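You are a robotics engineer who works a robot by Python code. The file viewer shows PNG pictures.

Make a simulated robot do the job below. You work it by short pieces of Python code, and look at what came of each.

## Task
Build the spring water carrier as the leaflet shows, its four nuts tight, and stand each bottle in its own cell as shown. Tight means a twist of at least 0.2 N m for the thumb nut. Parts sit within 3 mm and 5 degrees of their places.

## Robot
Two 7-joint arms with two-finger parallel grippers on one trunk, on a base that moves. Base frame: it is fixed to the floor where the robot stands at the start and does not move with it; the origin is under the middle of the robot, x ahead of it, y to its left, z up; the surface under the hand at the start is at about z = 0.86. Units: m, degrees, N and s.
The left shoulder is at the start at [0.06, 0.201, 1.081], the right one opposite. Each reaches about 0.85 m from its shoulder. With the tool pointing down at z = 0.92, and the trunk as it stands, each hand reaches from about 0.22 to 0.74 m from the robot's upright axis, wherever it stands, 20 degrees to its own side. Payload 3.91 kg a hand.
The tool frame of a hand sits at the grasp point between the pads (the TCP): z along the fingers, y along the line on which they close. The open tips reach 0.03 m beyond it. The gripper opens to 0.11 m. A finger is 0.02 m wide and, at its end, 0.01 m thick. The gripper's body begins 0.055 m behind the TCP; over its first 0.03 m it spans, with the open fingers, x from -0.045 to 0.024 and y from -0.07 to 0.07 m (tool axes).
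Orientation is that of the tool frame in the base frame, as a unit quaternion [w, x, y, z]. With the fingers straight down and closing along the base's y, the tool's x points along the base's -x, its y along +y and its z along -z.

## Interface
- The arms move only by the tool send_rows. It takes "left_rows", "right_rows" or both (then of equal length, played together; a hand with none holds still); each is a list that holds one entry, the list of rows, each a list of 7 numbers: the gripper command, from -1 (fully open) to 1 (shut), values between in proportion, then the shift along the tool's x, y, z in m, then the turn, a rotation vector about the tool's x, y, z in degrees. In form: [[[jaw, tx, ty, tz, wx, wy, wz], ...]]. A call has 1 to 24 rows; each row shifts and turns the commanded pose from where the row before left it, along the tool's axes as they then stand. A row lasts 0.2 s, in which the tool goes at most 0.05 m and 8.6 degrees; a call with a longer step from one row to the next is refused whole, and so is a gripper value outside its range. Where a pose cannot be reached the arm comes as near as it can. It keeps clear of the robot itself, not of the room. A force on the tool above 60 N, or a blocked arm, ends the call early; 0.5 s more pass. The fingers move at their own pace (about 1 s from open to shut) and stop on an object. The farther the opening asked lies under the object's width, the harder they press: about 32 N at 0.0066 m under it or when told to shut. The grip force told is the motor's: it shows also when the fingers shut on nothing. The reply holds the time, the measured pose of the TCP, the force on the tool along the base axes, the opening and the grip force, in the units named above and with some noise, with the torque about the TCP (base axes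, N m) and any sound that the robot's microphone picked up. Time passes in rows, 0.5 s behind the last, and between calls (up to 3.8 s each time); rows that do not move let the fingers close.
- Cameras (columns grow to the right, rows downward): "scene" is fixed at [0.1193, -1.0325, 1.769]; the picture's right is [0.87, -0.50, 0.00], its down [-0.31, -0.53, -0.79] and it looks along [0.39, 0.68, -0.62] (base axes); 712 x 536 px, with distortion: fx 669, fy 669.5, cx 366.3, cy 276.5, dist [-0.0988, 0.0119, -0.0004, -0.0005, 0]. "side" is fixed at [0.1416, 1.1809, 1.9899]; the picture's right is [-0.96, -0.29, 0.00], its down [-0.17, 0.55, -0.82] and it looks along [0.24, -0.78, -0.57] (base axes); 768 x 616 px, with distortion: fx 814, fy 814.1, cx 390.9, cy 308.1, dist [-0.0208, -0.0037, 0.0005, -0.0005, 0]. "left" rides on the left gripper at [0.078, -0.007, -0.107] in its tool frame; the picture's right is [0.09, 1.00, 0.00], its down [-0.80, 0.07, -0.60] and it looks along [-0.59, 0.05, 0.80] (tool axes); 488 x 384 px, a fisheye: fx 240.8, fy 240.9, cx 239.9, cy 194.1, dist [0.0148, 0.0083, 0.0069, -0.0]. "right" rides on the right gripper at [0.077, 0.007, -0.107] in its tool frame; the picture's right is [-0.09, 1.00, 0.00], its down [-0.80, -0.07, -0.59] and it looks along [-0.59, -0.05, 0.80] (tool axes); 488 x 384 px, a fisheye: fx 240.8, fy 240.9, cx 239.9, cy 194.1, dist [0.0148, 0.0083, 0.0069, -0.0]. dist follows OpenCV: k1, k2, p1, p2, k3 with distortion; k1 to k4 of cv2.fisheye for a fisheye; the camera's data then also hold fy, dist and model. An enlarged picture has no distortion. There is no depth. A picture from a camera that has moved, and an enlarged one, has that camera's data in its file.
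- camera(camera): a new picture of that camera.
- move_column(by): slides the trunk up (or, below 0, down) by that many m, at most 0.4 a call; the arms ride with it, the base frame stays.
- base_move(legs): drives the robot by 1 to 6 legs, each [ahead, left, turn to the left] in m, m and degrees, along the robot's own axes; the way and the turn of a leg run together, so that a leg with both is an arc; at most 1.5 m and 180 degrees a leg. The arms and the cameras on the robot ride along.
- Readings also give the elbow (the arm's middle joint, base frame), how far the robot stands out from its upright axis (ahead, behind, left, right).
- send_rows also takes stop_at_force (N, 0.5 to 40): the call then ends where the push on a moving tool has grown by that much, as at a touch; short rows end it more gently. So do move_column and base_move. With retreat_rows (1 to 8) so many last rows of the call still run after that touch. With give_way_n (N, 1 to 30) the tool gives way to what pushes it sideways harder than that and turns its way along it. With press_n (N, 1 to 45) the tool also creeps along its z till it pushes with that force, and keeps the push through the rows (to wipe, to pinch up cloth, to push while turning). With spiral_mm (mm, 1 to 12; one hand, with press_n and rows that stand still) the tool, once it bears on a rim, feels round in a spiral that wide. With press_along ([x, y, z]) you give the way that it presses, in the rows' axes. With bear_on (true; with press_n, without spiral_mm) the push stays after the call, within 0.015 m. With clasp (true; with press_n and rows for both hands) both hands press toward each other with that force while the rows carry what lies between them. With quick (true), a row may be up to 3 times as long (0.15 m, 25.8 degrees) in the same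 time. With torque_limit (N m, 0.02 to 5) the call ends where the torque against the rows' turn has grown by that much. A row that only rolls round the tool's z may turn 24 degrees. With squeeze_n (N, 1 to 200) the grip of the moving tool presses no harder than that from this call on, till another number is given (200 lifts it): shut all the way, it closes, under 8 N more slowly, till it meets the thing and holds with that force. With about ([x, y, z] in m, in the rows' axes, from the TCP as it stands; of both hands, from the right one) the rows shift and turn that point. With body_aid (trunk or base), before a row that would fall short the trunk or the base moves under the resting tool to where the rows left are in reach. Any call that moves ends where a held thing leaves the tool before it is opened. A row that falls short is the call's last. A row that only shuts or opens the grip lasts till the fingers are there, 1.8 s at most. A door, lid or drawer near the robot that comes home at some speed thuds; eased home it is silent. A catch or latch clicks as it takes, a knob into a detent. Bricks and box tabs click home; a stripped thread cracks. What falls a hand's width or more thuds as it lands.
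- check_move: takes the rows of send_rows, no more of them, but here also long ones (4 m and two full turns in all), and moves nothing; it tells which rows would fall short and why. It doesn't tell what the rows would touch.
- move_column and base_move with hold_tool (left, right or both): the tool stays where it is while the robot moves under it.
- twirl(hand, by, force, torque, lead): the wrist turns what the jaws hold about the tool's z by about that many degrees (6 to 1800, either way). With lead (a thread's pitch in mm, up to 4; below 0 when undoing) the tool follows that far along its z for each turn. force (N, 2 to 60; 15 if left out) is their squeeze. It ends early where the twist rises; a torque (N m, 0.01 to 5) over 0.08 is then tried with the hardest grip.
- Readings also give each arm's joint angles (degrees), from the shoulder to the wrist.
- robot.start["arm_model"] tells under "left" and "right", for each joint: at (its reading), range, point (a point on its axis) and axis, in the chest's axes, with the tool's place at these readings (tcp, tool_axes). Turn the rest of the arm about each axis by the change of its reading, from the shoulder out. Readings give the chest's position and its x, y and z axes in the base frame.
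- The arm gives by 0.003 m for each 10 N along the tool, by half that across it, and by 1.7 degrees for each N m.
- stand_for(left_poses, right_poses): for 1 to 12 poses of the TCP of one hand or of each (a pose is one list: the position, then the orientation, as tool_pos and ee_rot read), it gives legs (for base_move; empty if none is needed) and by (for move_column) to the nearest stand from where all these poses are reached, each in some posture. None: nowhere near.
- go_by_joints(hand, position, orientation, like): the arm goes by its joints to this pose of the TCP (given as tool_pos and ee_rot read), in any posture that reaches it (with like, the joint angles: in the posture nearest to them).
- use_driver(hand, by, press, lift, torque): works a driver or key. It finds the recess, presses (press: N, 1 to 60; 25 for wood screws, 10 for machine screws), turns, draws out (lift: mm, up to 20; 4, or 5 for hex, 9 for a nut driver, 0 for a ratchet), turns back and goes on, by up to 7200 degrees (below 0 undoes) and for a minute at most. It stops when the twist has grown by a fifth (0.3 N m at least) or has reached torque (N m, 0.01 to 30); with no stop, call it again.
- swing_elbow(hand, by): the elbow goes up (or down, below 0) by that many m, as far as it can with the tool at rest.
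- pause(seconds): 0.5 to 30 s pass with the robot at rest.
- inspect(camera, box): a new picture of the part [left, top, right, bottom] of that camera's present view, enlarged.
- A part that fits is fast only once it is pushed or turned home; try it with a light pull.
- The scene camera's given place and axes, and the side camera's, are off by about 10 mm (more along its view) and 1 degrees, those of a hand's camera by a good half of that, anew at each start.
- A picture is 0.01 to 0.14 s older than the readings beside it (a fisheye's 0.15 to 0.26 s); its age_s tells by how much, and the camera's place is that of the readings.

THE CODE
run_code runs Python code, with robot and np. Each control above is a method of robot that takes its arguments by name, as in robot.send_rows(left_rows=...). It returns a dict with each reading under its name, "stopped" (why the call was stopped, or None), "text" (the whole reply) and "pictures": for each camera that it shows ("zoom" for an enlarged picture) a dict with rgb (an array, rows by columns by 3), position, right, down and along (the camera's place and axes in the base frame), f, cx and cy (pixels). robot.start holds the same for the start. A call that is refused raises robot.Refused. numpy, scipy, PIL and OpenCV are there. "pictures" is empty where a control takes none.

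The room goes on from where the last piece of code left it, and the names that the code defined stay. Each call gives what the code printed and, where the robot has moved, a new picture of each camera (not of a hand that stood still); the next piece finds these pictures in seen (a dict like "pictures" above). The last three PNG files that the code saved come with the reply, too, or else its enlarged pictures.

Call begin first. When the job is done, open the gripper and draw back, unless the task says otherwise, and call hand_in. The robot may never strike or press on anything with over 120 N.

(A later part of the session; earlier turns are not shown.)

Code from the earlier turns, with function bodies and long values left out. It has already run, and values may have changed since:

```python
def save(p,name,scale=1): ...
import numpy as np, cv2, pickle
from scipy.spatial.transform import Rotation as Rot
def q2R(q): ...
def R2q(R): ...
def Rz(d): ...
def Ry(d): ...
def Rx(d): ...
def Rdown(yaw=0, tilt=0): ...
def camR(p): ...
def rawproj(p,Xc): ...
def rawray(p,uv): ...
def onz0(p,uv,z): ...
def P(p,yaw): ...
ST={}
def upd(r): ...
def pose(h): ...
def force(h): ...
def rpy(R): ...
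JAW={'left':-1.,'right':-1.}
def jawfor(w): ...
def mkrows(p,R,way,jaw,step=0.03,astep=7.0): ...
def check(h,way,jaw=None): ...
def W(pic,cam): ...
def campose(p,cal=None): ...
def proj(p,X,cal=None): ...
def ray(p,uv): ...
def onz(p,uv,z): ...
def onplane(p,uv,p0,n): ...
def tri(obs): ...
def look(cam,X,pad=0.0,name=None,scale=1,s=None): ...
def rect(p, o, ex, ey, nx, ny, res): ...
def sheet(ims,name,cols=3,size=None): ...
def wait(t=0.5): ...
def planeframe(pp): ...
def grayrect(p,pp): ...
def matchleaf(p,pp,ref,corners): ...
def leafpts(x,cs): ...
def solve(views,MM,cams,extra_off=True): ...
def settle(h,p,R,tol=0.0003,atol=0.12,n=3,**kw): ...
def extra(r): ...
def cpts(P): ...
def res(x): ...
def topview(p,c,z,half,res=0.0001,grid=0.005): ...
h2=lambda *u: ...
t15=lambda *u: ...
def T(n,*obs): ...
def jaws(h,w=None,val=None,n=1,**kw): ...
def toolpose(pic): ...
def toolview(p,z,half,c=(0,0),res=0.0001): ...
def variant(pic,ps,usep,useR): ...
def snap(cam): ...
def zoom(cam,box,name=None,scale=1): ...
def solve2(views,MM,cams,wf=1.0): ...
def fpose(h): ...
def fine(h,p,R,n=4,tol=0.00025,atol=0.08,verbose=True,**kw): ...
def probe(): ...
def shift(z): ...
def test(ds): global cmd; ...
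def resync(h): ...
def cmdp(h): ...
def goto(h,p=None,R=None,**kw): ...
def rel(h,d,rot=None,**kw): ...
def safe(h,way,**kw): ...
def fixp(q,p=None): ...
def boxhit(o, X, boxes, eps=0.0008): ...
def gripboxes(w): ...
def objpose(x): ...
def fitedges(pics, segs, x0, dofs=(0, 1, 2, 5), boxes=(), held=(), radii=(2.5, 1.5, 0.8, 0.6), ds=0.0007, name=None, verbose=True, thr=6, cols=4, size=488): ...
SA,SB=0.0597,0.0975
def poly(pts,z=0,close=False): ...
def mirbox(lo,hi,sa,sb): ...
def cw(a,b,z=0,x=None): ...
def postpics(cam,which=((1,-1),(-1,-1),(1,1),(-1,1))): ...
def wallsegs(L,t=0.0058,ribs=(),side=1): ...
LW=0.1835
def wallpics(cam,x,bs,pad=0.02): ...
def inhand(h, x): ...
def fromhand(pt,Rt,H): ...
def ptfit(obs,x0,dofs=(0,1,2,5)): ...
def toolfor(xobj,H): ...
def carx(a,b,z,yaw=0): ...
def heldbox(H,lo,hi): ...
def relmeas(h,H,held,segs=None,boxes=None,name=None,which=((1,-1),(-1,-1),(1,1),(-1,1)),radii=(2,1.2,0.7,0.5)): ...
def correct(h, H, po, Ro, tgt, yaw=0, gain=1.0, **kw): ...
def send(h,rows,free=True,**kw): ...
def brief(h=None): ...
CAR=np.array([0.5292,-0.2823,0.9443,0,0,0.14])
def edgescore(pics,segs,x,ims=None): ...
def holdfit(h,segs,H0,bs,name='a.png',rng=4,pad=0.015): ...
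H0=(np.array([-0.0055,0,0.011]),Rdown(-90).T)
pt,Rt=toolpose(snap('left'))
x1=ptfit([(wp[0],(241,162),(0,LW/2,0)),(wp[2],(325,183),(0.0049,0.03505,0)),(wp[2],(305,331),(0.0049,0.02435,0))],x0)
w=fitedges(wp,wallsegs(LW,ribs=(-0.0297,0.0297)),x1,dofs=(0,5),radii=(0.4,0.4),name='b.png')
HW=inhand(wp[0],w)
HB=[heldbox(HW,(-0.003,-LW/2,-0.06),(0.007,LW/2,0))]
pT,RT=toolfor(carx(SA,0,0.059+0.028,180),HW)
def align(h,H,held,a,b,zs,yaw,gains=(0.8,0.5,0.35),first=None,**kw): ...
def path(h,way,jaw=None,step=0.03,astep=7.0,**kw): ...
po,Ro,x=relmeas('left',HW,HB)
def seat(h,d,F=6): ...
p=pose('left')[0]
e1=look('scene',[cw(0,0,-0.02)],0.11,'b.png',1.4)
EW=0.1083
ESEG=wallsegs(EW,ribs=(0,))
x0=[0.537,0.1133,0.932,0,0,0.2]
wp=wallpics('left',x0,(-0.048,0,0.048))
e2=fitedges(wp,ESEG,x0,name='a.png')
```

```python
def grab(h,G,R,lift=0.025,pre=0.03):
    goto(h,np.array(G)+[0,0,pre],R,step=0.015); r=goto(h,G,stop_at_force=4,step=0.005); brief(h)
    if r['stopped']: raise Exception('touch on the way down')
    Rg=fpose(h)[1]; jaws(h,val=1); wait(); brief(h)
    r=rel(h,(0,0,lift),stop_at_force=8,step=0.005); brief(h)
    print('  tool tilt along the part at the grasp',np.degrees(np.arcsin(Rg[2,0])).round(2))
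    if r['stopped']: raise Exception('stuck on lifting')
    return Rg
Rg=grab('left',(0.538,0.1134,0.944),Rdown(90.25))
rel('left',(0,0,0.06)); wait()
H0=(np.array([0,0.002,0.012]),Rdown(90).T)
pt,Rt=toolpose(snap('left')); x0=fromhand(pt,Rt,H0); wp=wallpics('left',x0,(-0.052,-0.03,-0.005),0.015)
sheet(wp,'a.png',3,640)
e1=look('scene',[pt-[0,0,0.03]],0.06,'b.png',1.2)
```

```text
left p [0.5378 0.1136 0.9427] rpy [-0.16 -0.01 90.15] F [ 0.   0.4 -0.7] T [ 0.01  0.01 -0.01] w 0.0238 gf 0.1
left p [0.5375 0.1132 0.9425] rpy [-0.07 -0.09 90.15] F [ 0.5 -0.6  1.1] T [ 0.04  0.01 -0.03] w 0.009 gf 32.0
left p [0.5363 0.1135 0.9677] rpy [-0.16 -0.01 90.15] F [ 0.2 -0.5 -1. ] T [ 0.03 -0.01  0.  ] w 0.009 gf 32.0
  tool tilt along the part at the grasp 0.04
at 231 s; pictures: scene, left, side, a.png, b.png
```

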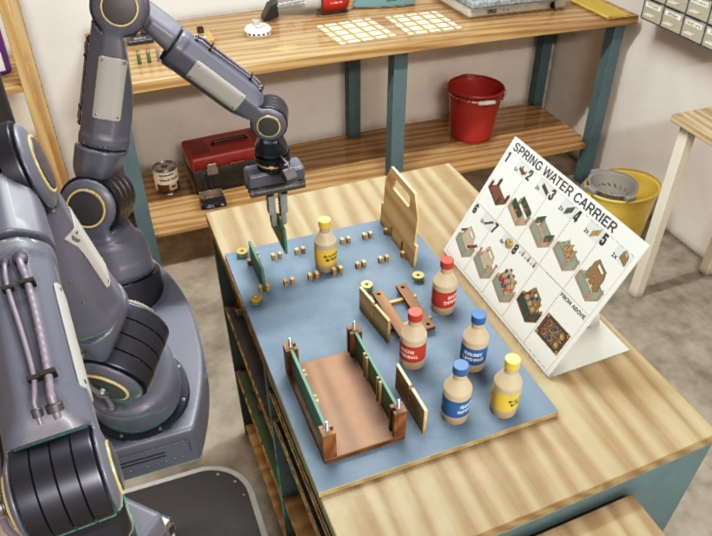

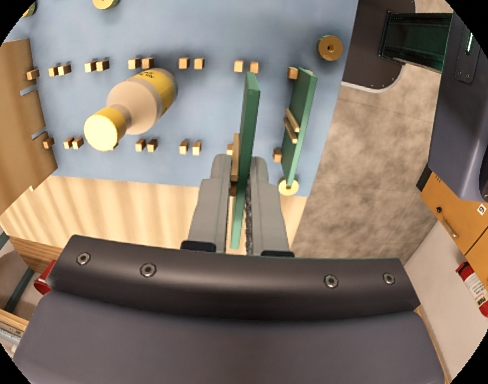

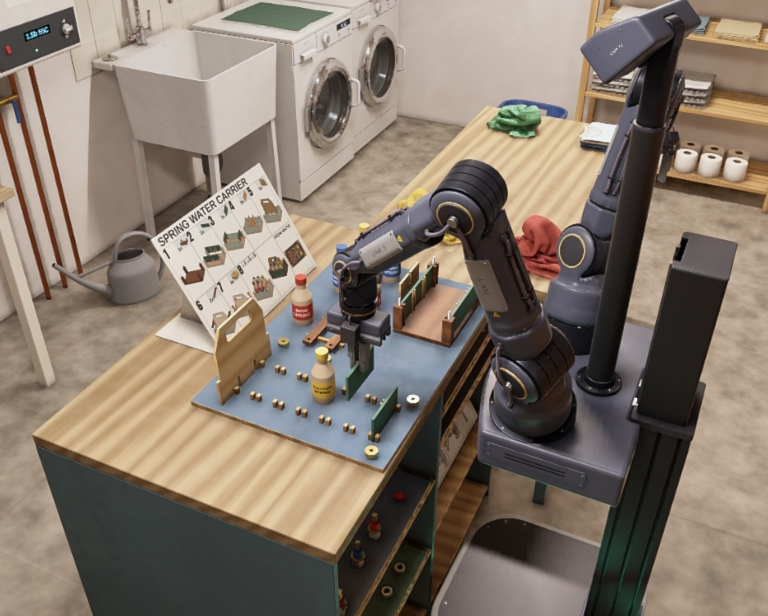

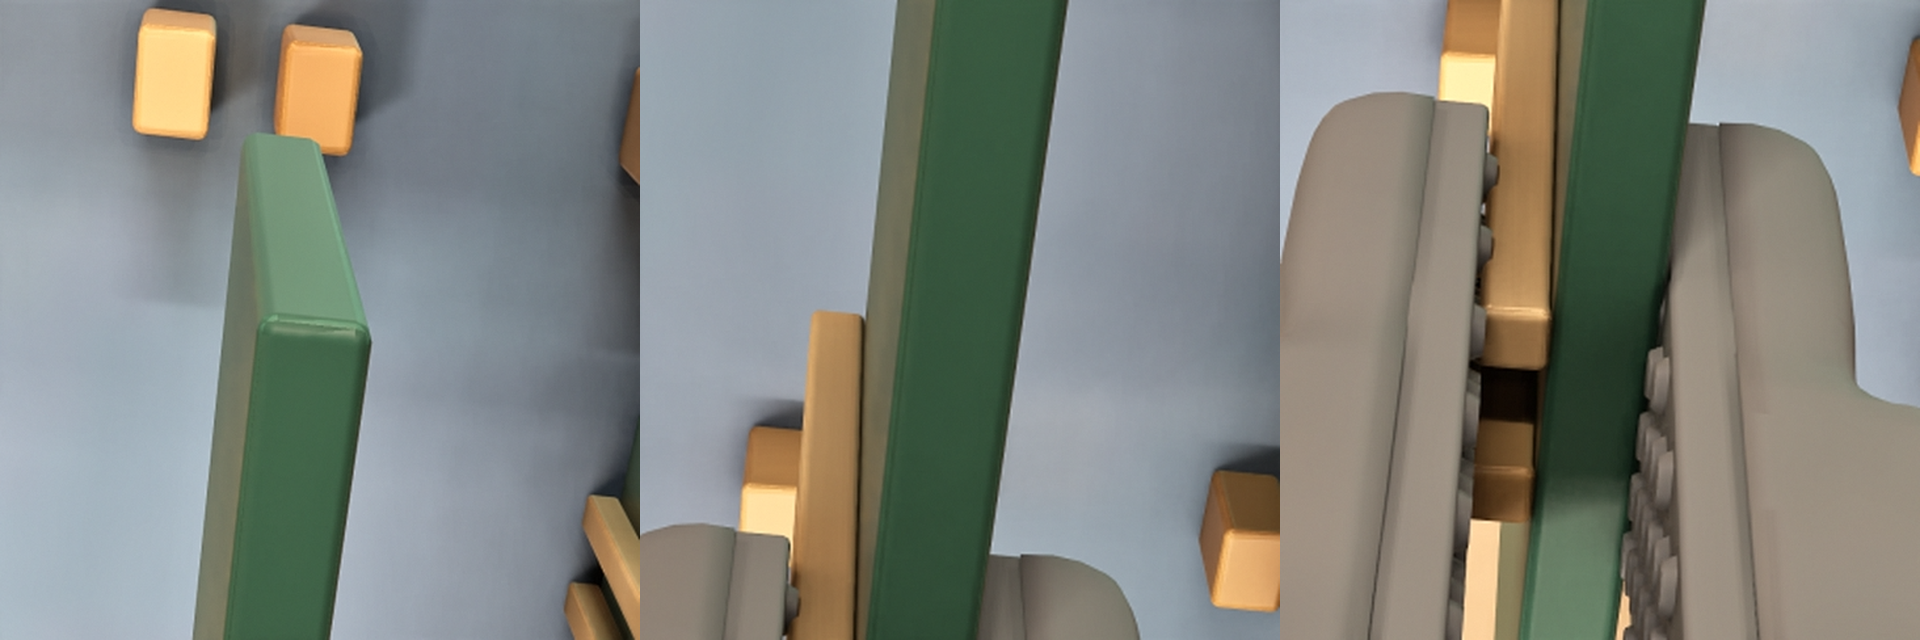

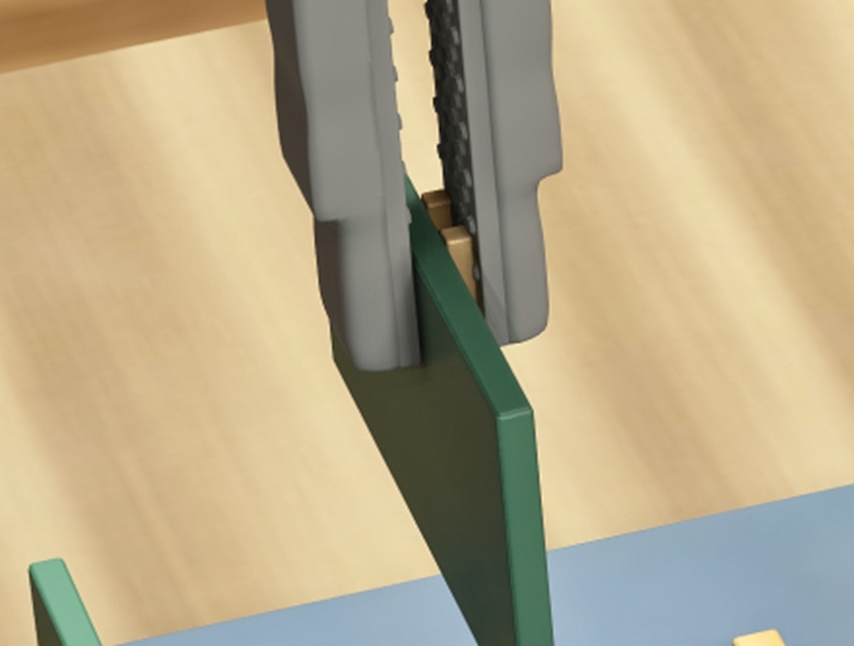

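```python
k=488/640; HH=0.0592
obs=[(wp[0],np.array((316,320))*k,(0,-EW/2,0)),(wp[0],np.array((283,135))*k,(0,-EW/2,-HH+0.0008)),(wp[2],np.array((238,339))*k,(0.0049,-0.00535,0)),(wp[2],np.array((223,495))*k,(0.0049,0.00535,0)),(wp[1],np.array((198,313))*k,(0.0049,-0.00735,-HH+0.0005))]
x1=ptfit(obs,x0); x2=ptfit(obs,x0,(0,1,2,3,4,5)); print(x0[3:])
HE=inhand(wp[0],x1); print(HE[0]*1000,np.degrees(Rot.from_matrix(H0[1].T@HE[1]).as_rotvec()))
HE=(HE[0],H0[1])
HB=[heldbox(HE,(-0.003,-EW/2,-0.06),(0.007,EW/2,0))]
pT,RT=toolfor(carx(0,SB,0.059+0.028,-90),HE); print(pT,rpy(RT))
safe('left',[((0.537,0.113,1.07),Rdown(90)),((0.53,-0.06,1.07),RT),((pT[0],pT[1],1.07),RT),(pT,RT)]); brief('left')
po,Ro,x=relmeas('left',HE,HB,name='a.png')
```

```text
ptfit [ 534.21  113.45 1016.64] [ 0.04 -0.08  0.49] 3.8
  ptfit [ 534.15  113.52 1016.54] [-0.09 -0.41  0.45] 1.3
[ 0.0394 -0.08    0.1898]
[-0.0242  2.0577 10.6541] [0.0004 0.0002 0.3033]
[ 0.5289 -0.1869  1.042 ] [0.   0.   0.14]
left p [ 0.5288 -0.1866  1.0412] rpy [ 0.12 -0.11  0.24] F [ 0.1  0.1 -0.5] T [-0.01 -0.01  0.02] w 0.009 gf 32.0
  fit [ 529.27 -281.69  944.52] [0. 0. 0.] n [97, 99, 0, 97] med 0.073
  part in carrier frame [-1.83 97.24 84.96] [  0.13  -0.1  -89.86]  cmd-est [ 1.5 -0.3  1.7]
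at 236 s; pictures: scene, left, side, a.png
```

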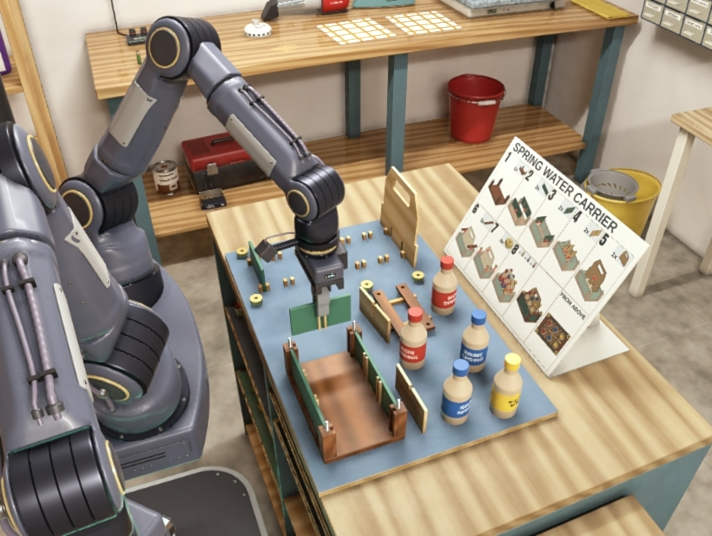

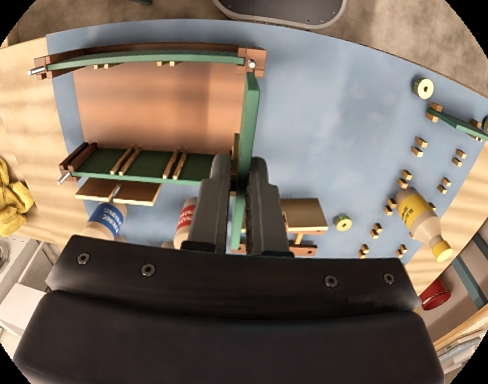

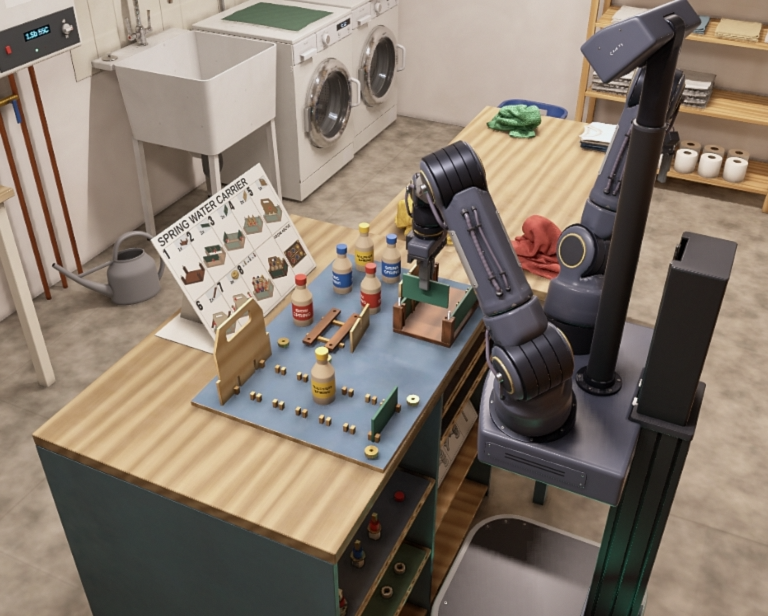

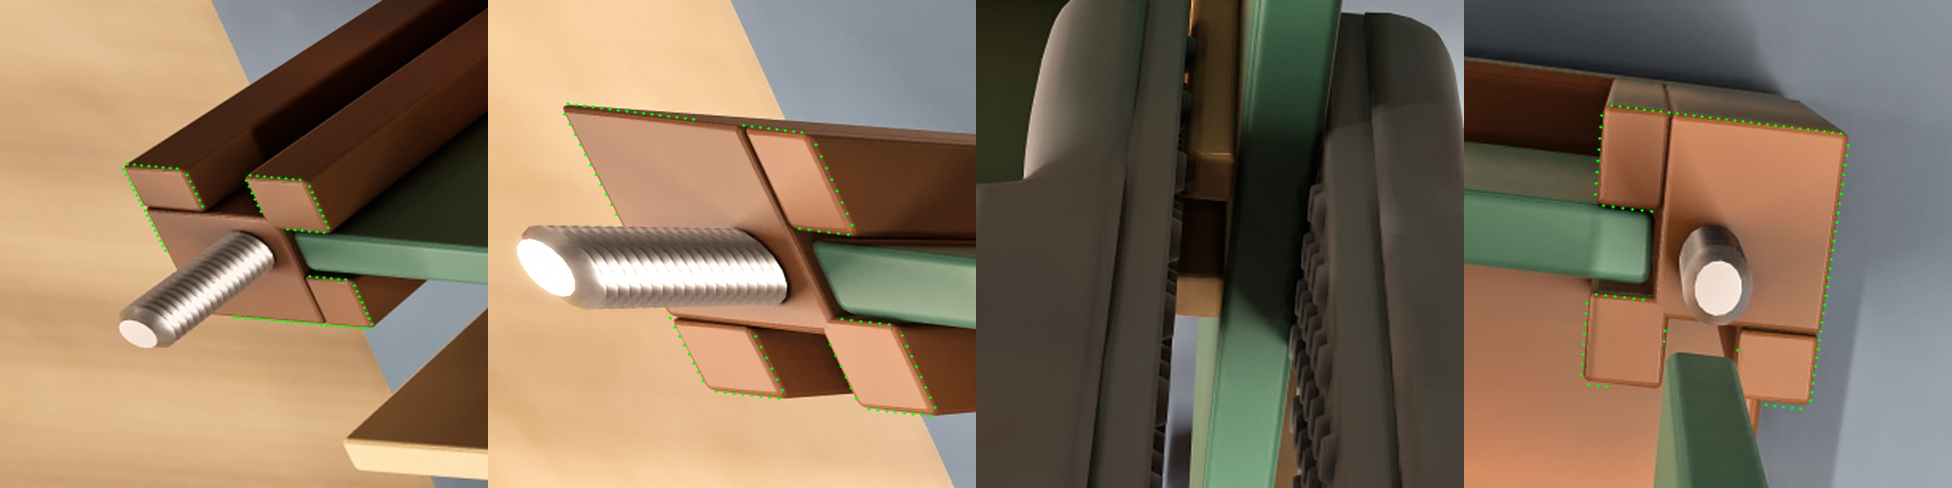

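```python
HE=inhand(wp[0],x2)
if align('left',HE,HB,0,SB,(0.075,0.067,0.0625),-90):
    r=rel('left',(0,0,-0.012),stop_at_force=4,step=0.001,free=False); brief('left')
po,Ro,x=relmeas('left',HE,HB)
e1=look('scene',[cw(0,SB,0.0)],0.055,'b.png',1.4)
```

```text
fit [ 529.35 -281.76  944.52] [0.   0.   0.01] n [97, 100, 0, 95] med 0.08
  part in carrier frame [-1.83 97.38 84.96] [ -0.01  -0.42 -89.61]  cmd-est [ 1.5 -0.3  1.6]
  fit [ 529.03 -281.24  944.12] [0.   0.   0.09] n [97, 102, 0, 101] med 0.085
  part in carrier frame [ 1.2  96.66 76.78] [ -0.17  -0.11 -90.09]  cmd-est [ 0.3 -0.   0.1]
  fit [ 529.66 -281.94  943.91] [0.   0.   0.19] n [97, 102, 0, 99] med 0.095
  part in carrier frame [ 1.19 96.53 67.25] [ -0.16  -0.07 -90.1 ]  cmd-est [-0.8  1.   0.1]
  STOPPED stopped in row 7 (left hand): the force on the tool changed by as much as was asked; the c
left p [ 0.5303 -0.1858  1.0142] rpy [ 0.    0.   -0.22] F [-0.9  0.1  0. ] T [0.03 0.01 0.  ] w 0.009 gf 31.8
  fit [ 529.62 -281.55  944.61] [0.   0.   0.14] n [96, 100, 0, 97] med 0.091
  part in carrier frame [ 0.66 97.95 58.66] [ -0.05  -0.23 -90.1 ]  cmd-est [-0.8 -0.7  0.2]
at 242 s; pictures: scene, left, side, b.png
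```

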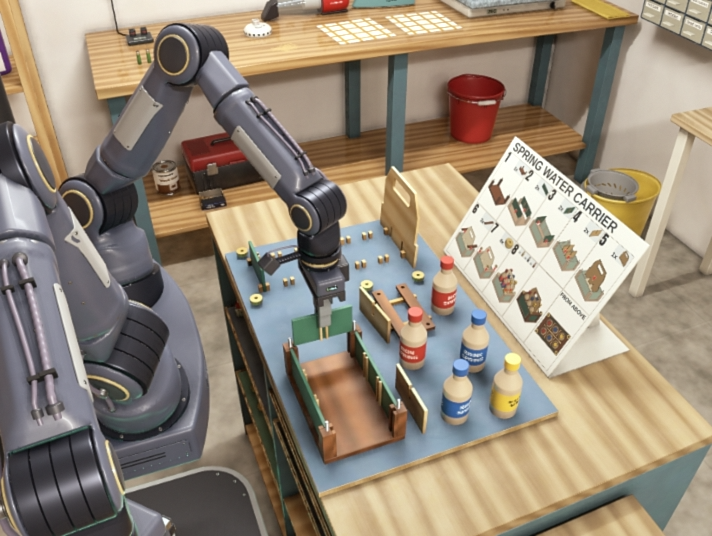

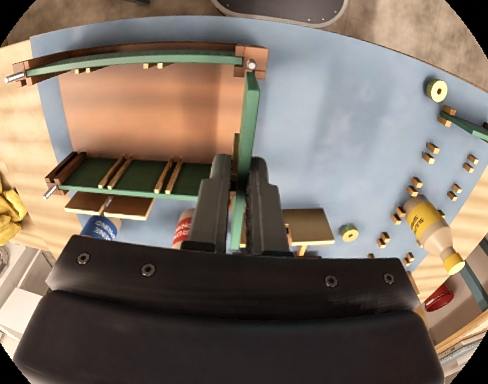

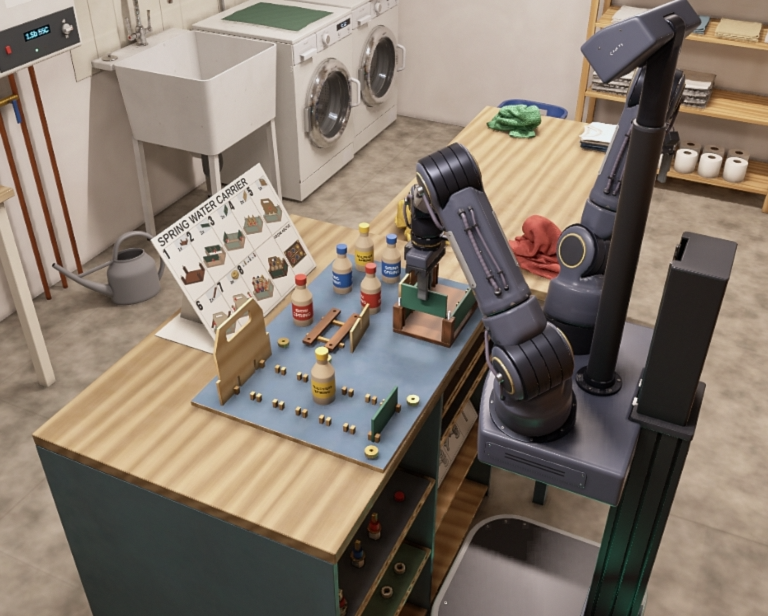

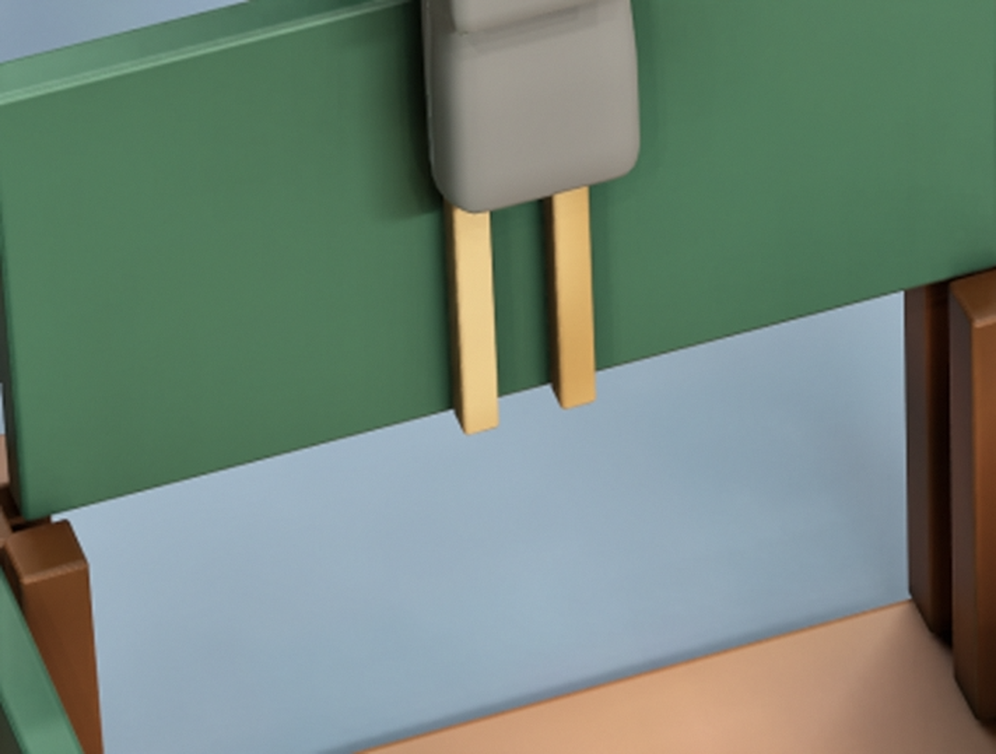

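```python
def tryin(h,H,held,a,b,zrim,yaw,n=5,first=None,F=3.5,depth=0.010,gain=0.7,**kw):
    for i in range(n):
        po,Ro,x=first if (i==0 and first) else relmeas(h,H,held,**kw)
        if po[2]<zrim-0.004: return True
        correct(h,H,po,Ro,(a,b,zrim+0.002),yaw,gain=gain,free=False)
        r=rel(h,(0,0,-depth),stop_at_force=F,step=0.001,free=False); brief(h)
        if not r['stopped']: return True
    return False
ok=tryin('left',HE,HB,0,SB,0.059,-90,first=(po,Ro,x)); print(ok)
po,Ro,x=relmeas('left',HE,HB,name='a.png')
```

```text
STOPPED stopped in row 6 (left hand): the force on the tool changed by as much as was asked; the c
left p [ 0.5299 -0.1863  1.0149] rpy [ 0.47 -0.08  0.12] F [-0.2  0.1  0.2] T [0.   0.   0.01] w 0.009 gf 32.1
  fit [ 529.86 -282.23  944.76] [0.   0.   0.06] n [96, 101, 0, 96] med 0.083
  part in carrier frame [ 0.86 98.09 59.04] [ -0.04   0.2  -89.74]  cmd-est [-1.9 -0.4  0.4]
left p [ 0.5289 -0.1866  1.0041] rpy [ 0.47 -0.08  0.12] F [-0.1 -0.1  0.1] T [ 0.02  0.04 -0.04] w 0.009 gf 32.4
True
  fit [ 528.68 -281.94  943.94] [0.   0.   0.05] n [96, 98, 1, 95] med 0.092
  part in carrier frame [ 0.33 97.55 49.66] [ -0.05   0.12 -89.76]  cmd-est [-0.8 -0.6  2.5]
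at 249 s; pictures: scene, left, side, a.png
```

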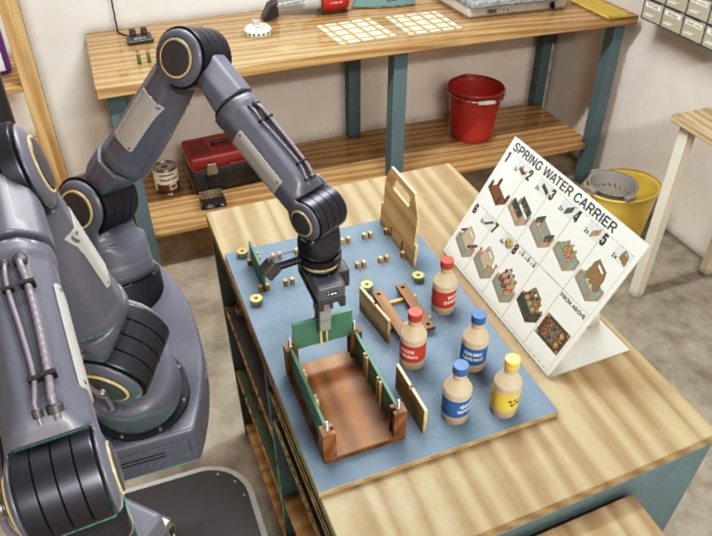

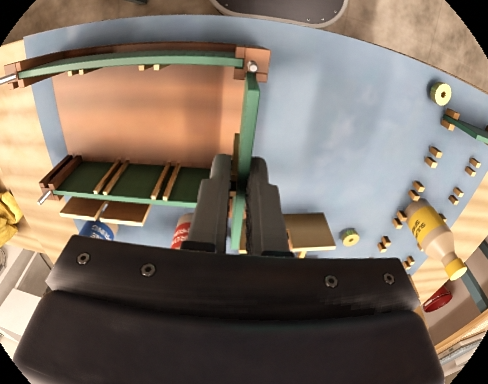

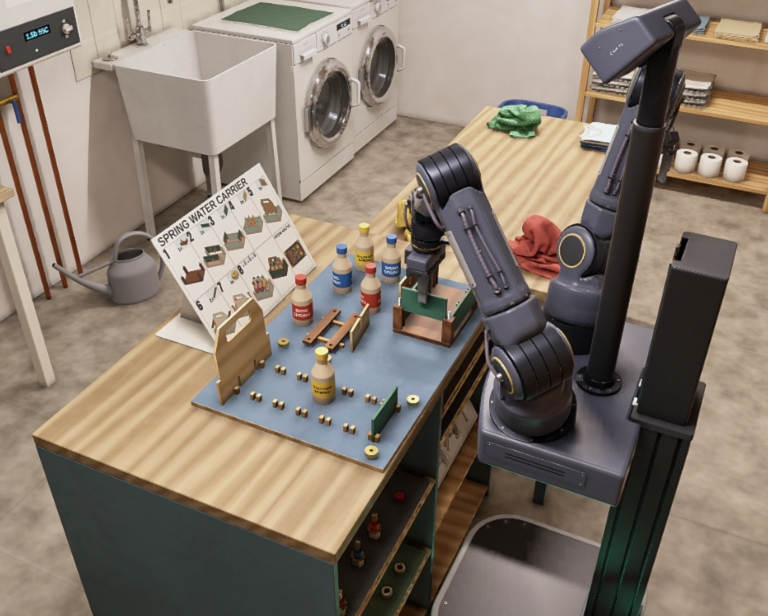

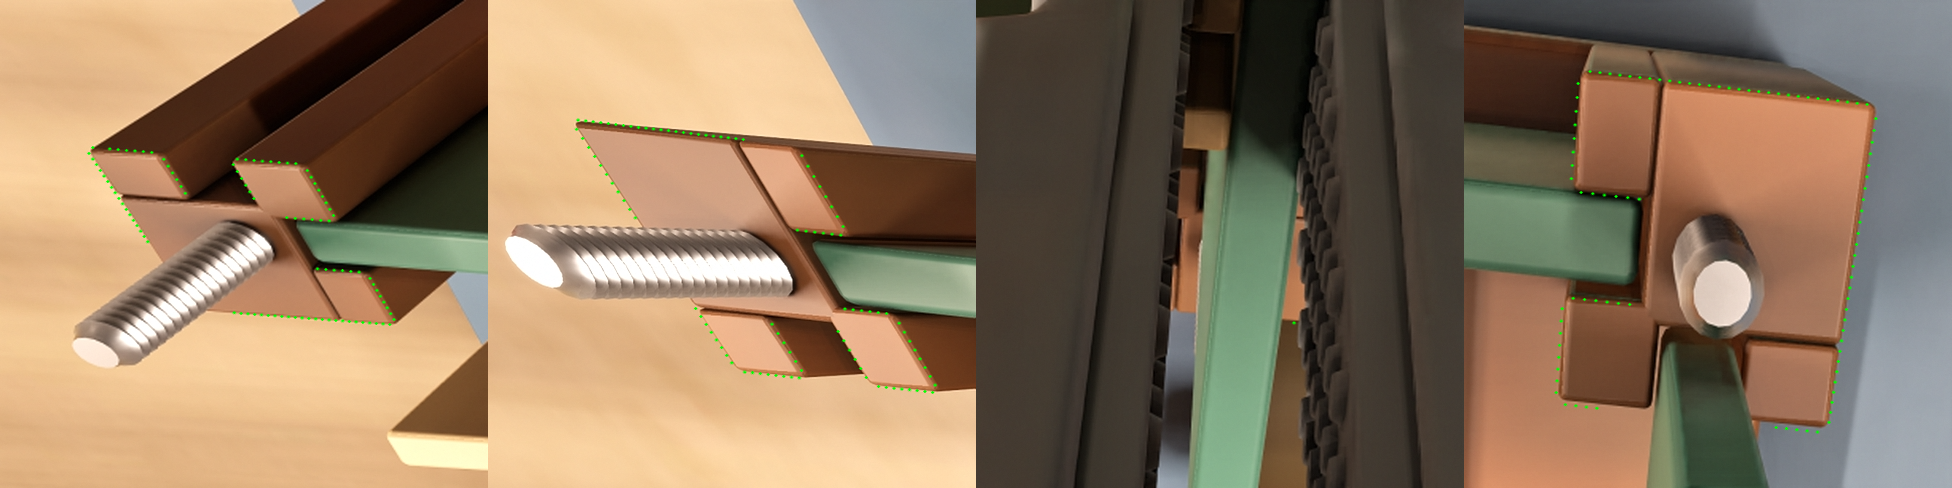

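```python
seat('left',0.056)
p=pose('left')[0]; print('wall top over post top',(p[2]-HE[0][2]-CAR[2])*1000)
assert abs(p[2]-HE[0][2]-CAR[2])<0.003
jaws('left',0.026); rel('left',(0,0,0.04),step=0.01,stop_at_force=5); resync('left')
safe('left',[((0.529,-0.187,1.06),Rdown(0)),((0.50,0.0,1.06),Rdown(-45)),((0.484,0.113,1.02),Rdown(-90))]); wait(); brief('left'); print(ST['left_joint angles'])
x0=[0.4822,0.1133,0.932,0,0,0.2]
wp=wallpics('left',x0,(-0.048,0,0.048))
e1=fitedges(wp,ESEG,x0,name='a.png')
```

```text
STOPPED stopped in row 23 (left hand): the force on the tool changed by as much as was asked; the 
left p [ 0.5282 -0.1858  0.9528] rpy [ 0.13 -0.22  0.01] F [-1.1 -0.6  0.2] T [ 0.02  0.07 -0.03] w 0.009 gf 32.1
wall top over post top -2.258863142301837
left p [0.4841 0.114  1.0176] rpy [  0.07   0.09 -90.1 ] F [ 0.4  0.4 -0.5] T [-0.01 -0.    0.02] w 0.026 gf 0.1
[5.4, 14.0, 13.1, 126.8, -32.6, 46.9, -58.6]
  fit [481.79 113.33 931.58] [0.   0.   0.29] n [99, 152, 66] med 0.067
at 262 s; pictures: scene, left, side, a.png
```

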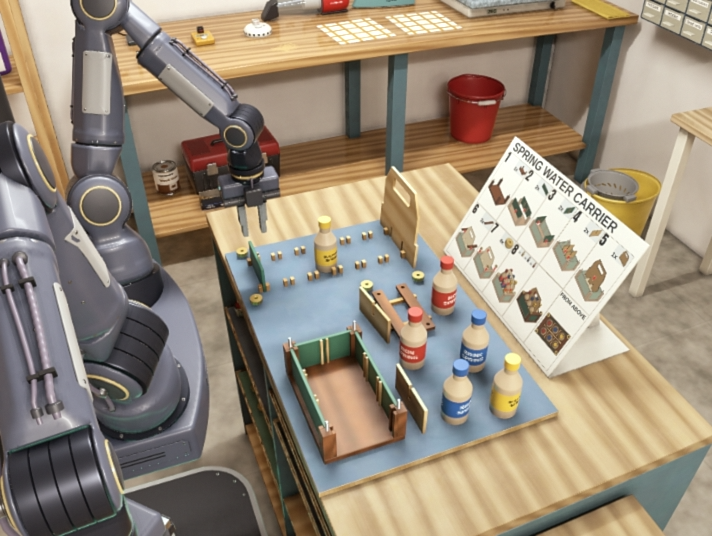

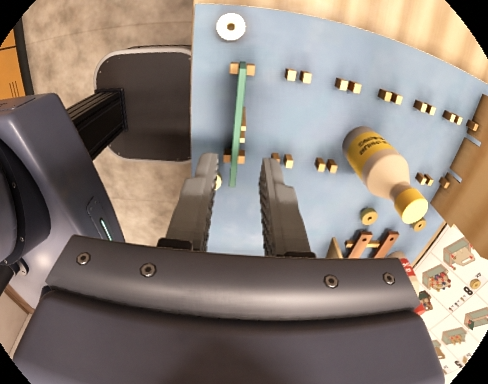

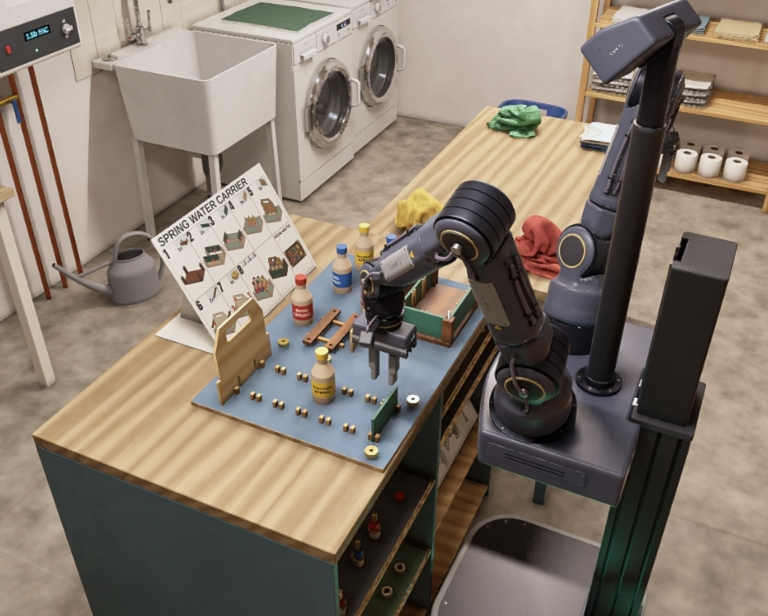

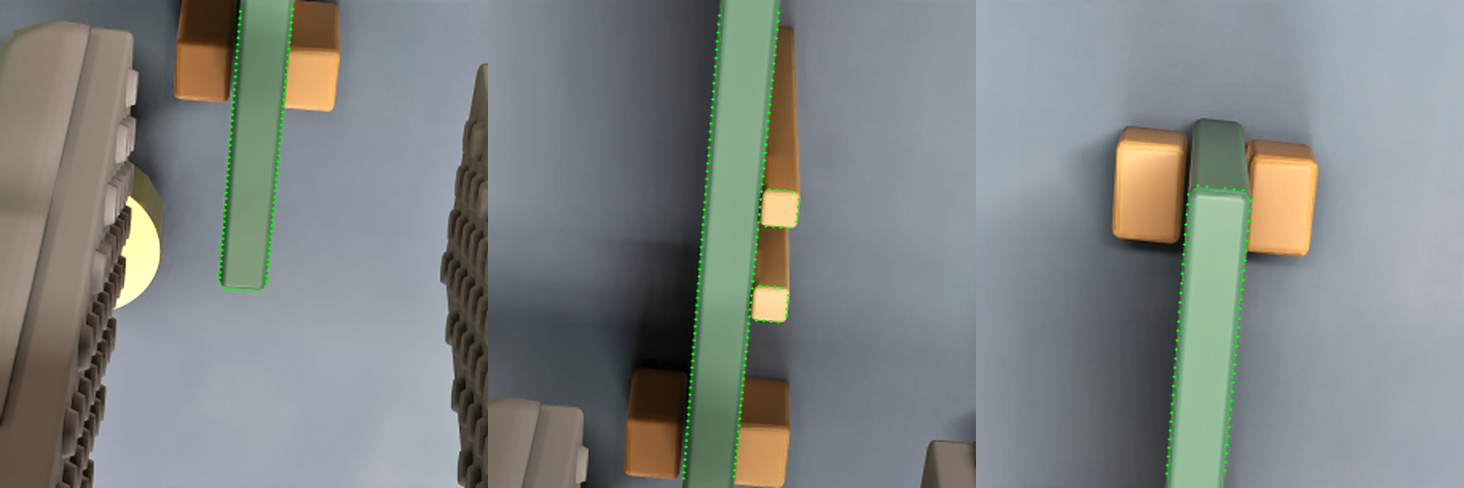

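```python
Rg=grab('left',(0.4838,0.1133,0.944),Rdown(-89.72))
rel('left',(0,0,0.06)); wait()
H0=(np.array([0,-0.002,0.012]),Rdown(-90).T)
pt,Rt=toolpose(snap('left')); x0=fromhand(pt,Rt,H0); wp=wallpics('left',x0,(0.052,0.03,0.005),0.015)
sheet(wp,'a.png',3,640)
```

```text
left p [0.4853 0.1129 0.9449] rpy [  0.23   0.26 -89.53] F [-0.7  0.6 -0.5] T [ 0.   -0.01  0.01] w 0.026 gf 0.1
left p [0.4849 0.1135 0.9433] rpy [  0.06   0.25 -89.69] F [ 0.1 -0.1 -0.3] T [ 0.   -0.01 -0.03] w 0.0091 gf 32.3
left p [0.4853 0.1141 0.9696] rpy [  0.06   0.25 -89.69] F [ 0.8  0.7 -0.2] T [0.01 0.01 0.05] w 0.0091 gf 32.1
  tool tilt along the part at the grasp 0.17
at 269 s; pictures: scene, left, side, a.png
```

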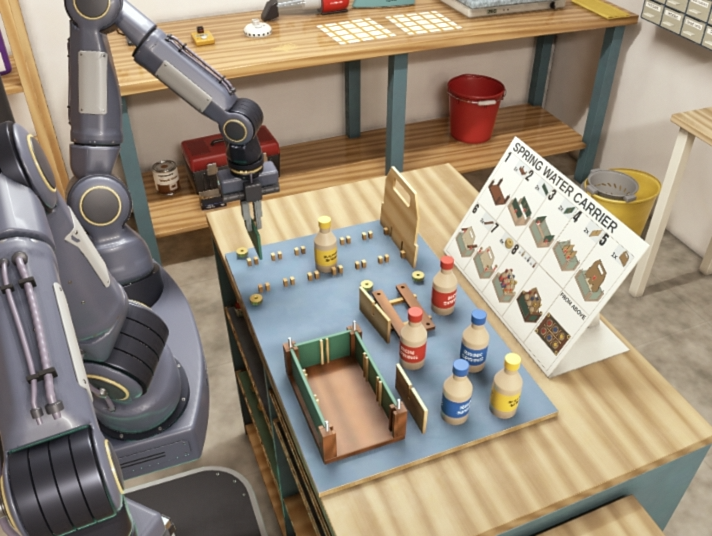

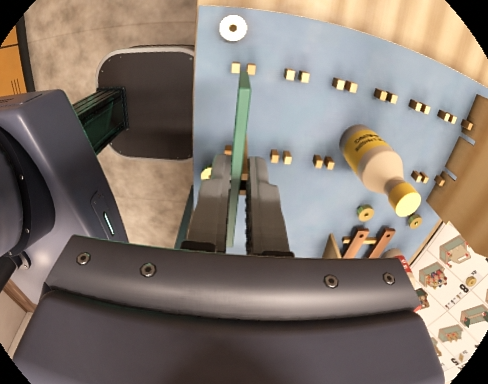

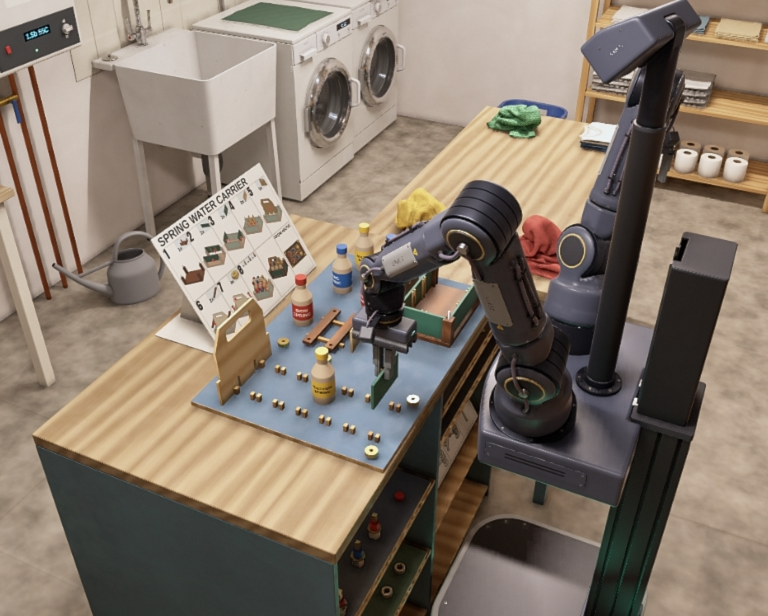

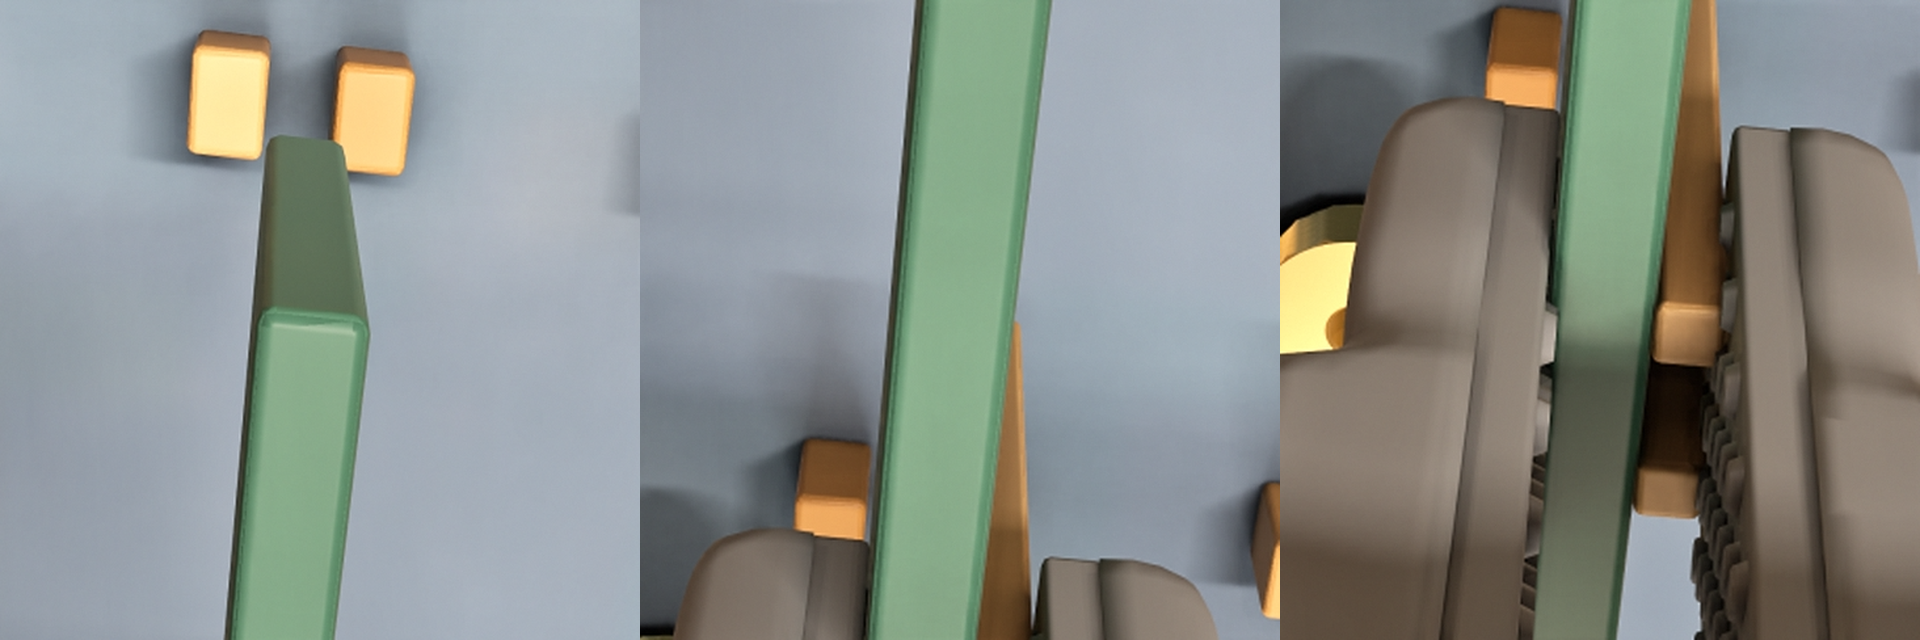

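```python
obs=[(wp[0],np.array((314,316))*k,(0,EW/2,0)),(wp[0],np.array((306,137))*k,(0,EW/2,-HH+0.0008)),(wp[2],np.array((1686-1280,334))*k,(0.0049,0.00535,0)),(wp[2],np.array((1667-1280,491))*k,(0.0049,-0.00535,0))]
x2=ptfit(obs,x0,(0,1,2,3,4,5)); print(x0[3:])
HE=inhand(wp[0],x2); print(HE[0]*1000,np.degrees(Rot.from_matrix(H0[1].T@HE[1]).as_rotvec()))
HB=[heldbox(HE,(-0.003,-EW/2,-0.06),(0.007,EW/2,0))]
pT,RT=toolfor(carx(0,-SB,0.059+0.028,90),HE); print(pT,rpy(RT))
safe('left',[((0.485,0.113,1.07),Rdown(-90)),((0.52,-0.06,1.07),RT),((pT[0],pT[1],1.07),RT),(pT,RT)]); brief('left')
po,Ro,x=relmeas('left',HE,HB,name='a.png')
if align('left',HE,HB,0,-SB,(0.075,0.067),90,first=(po,Ro,x),gains=(0.6,0.45)):
    ok=tryin('left',HE,HB,0,-SB,0.059,90,gain=0.5); print(ok)
po,Ro,x=relmeas('left',HE,HB,name='b.png')
```

```text
ptfit [ 481.61  112.68 1016.8 ] [0.37 0.1  0.4 ] 1.5
[ 0.2889 -0.1295  0.3299]
[-0.4251 -2.2402 12.9228] [0.0808 0.2295 0.0699]
[ 0.529  -0.3776  1.0442] [ 0.2296 -0.0807  0.07  ]
left p [ 0.5293 -0.3772  1.0469] rpy [ 0.14 -0.33 -0.1 ] F [-0.8  0.6  0.1] T [ 0.01  0.   -0.03] w 0.0091 gf 31.8
  fit [ 529.04 -283.09  944.45] [0.   0.   0.29] n [0, 104, 98, 98] med 0.079
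  part in carrier frame [  0.64 -96.3   89.29] [-0.22  0.19 89.8 ]  cmd-est [-0.8 -0.4 -2.1]
  fit [ 528.28 -282.33  944.  ] [0.   0.   0.22] n [0, 103, 98, 99] med 0.08
  part in carrier frame [  0.65 -96.52  74.05] [-0.17  0.13 89.83]  cmd-est [-0.3 -1.2 -0.7]
  fit [ 529.18 -282.43  944.02] [0.   0.   0.18] n [0, 100, 98, 100] med 0.085
  part in carrier frame [  0.71 -96.88  67.21] [ 0.24 -0.16 90.18]  cmd-est [-1.1 -1.  -0.7]
left p [ 0.5303 -0.3792  1.0068] rpy [0.45 0.15 0.24] F [ 0.   0.  -0.4] T [-0.02  0.02  0.01] w 0.0091 gf 32.4
True
  fit [ 529.88 -283.4   944.  ] [0.   0.   0.22] n [0, 95, 98, 95] med 0.075
  part in carrier frame [  0.41 -97.78  50.13] [ 0.18 -0.1  90.17]  cmd-est [-2.   0.6  0.2]
at 283 s; pictures: scene, left, side, a.png, b.png
```

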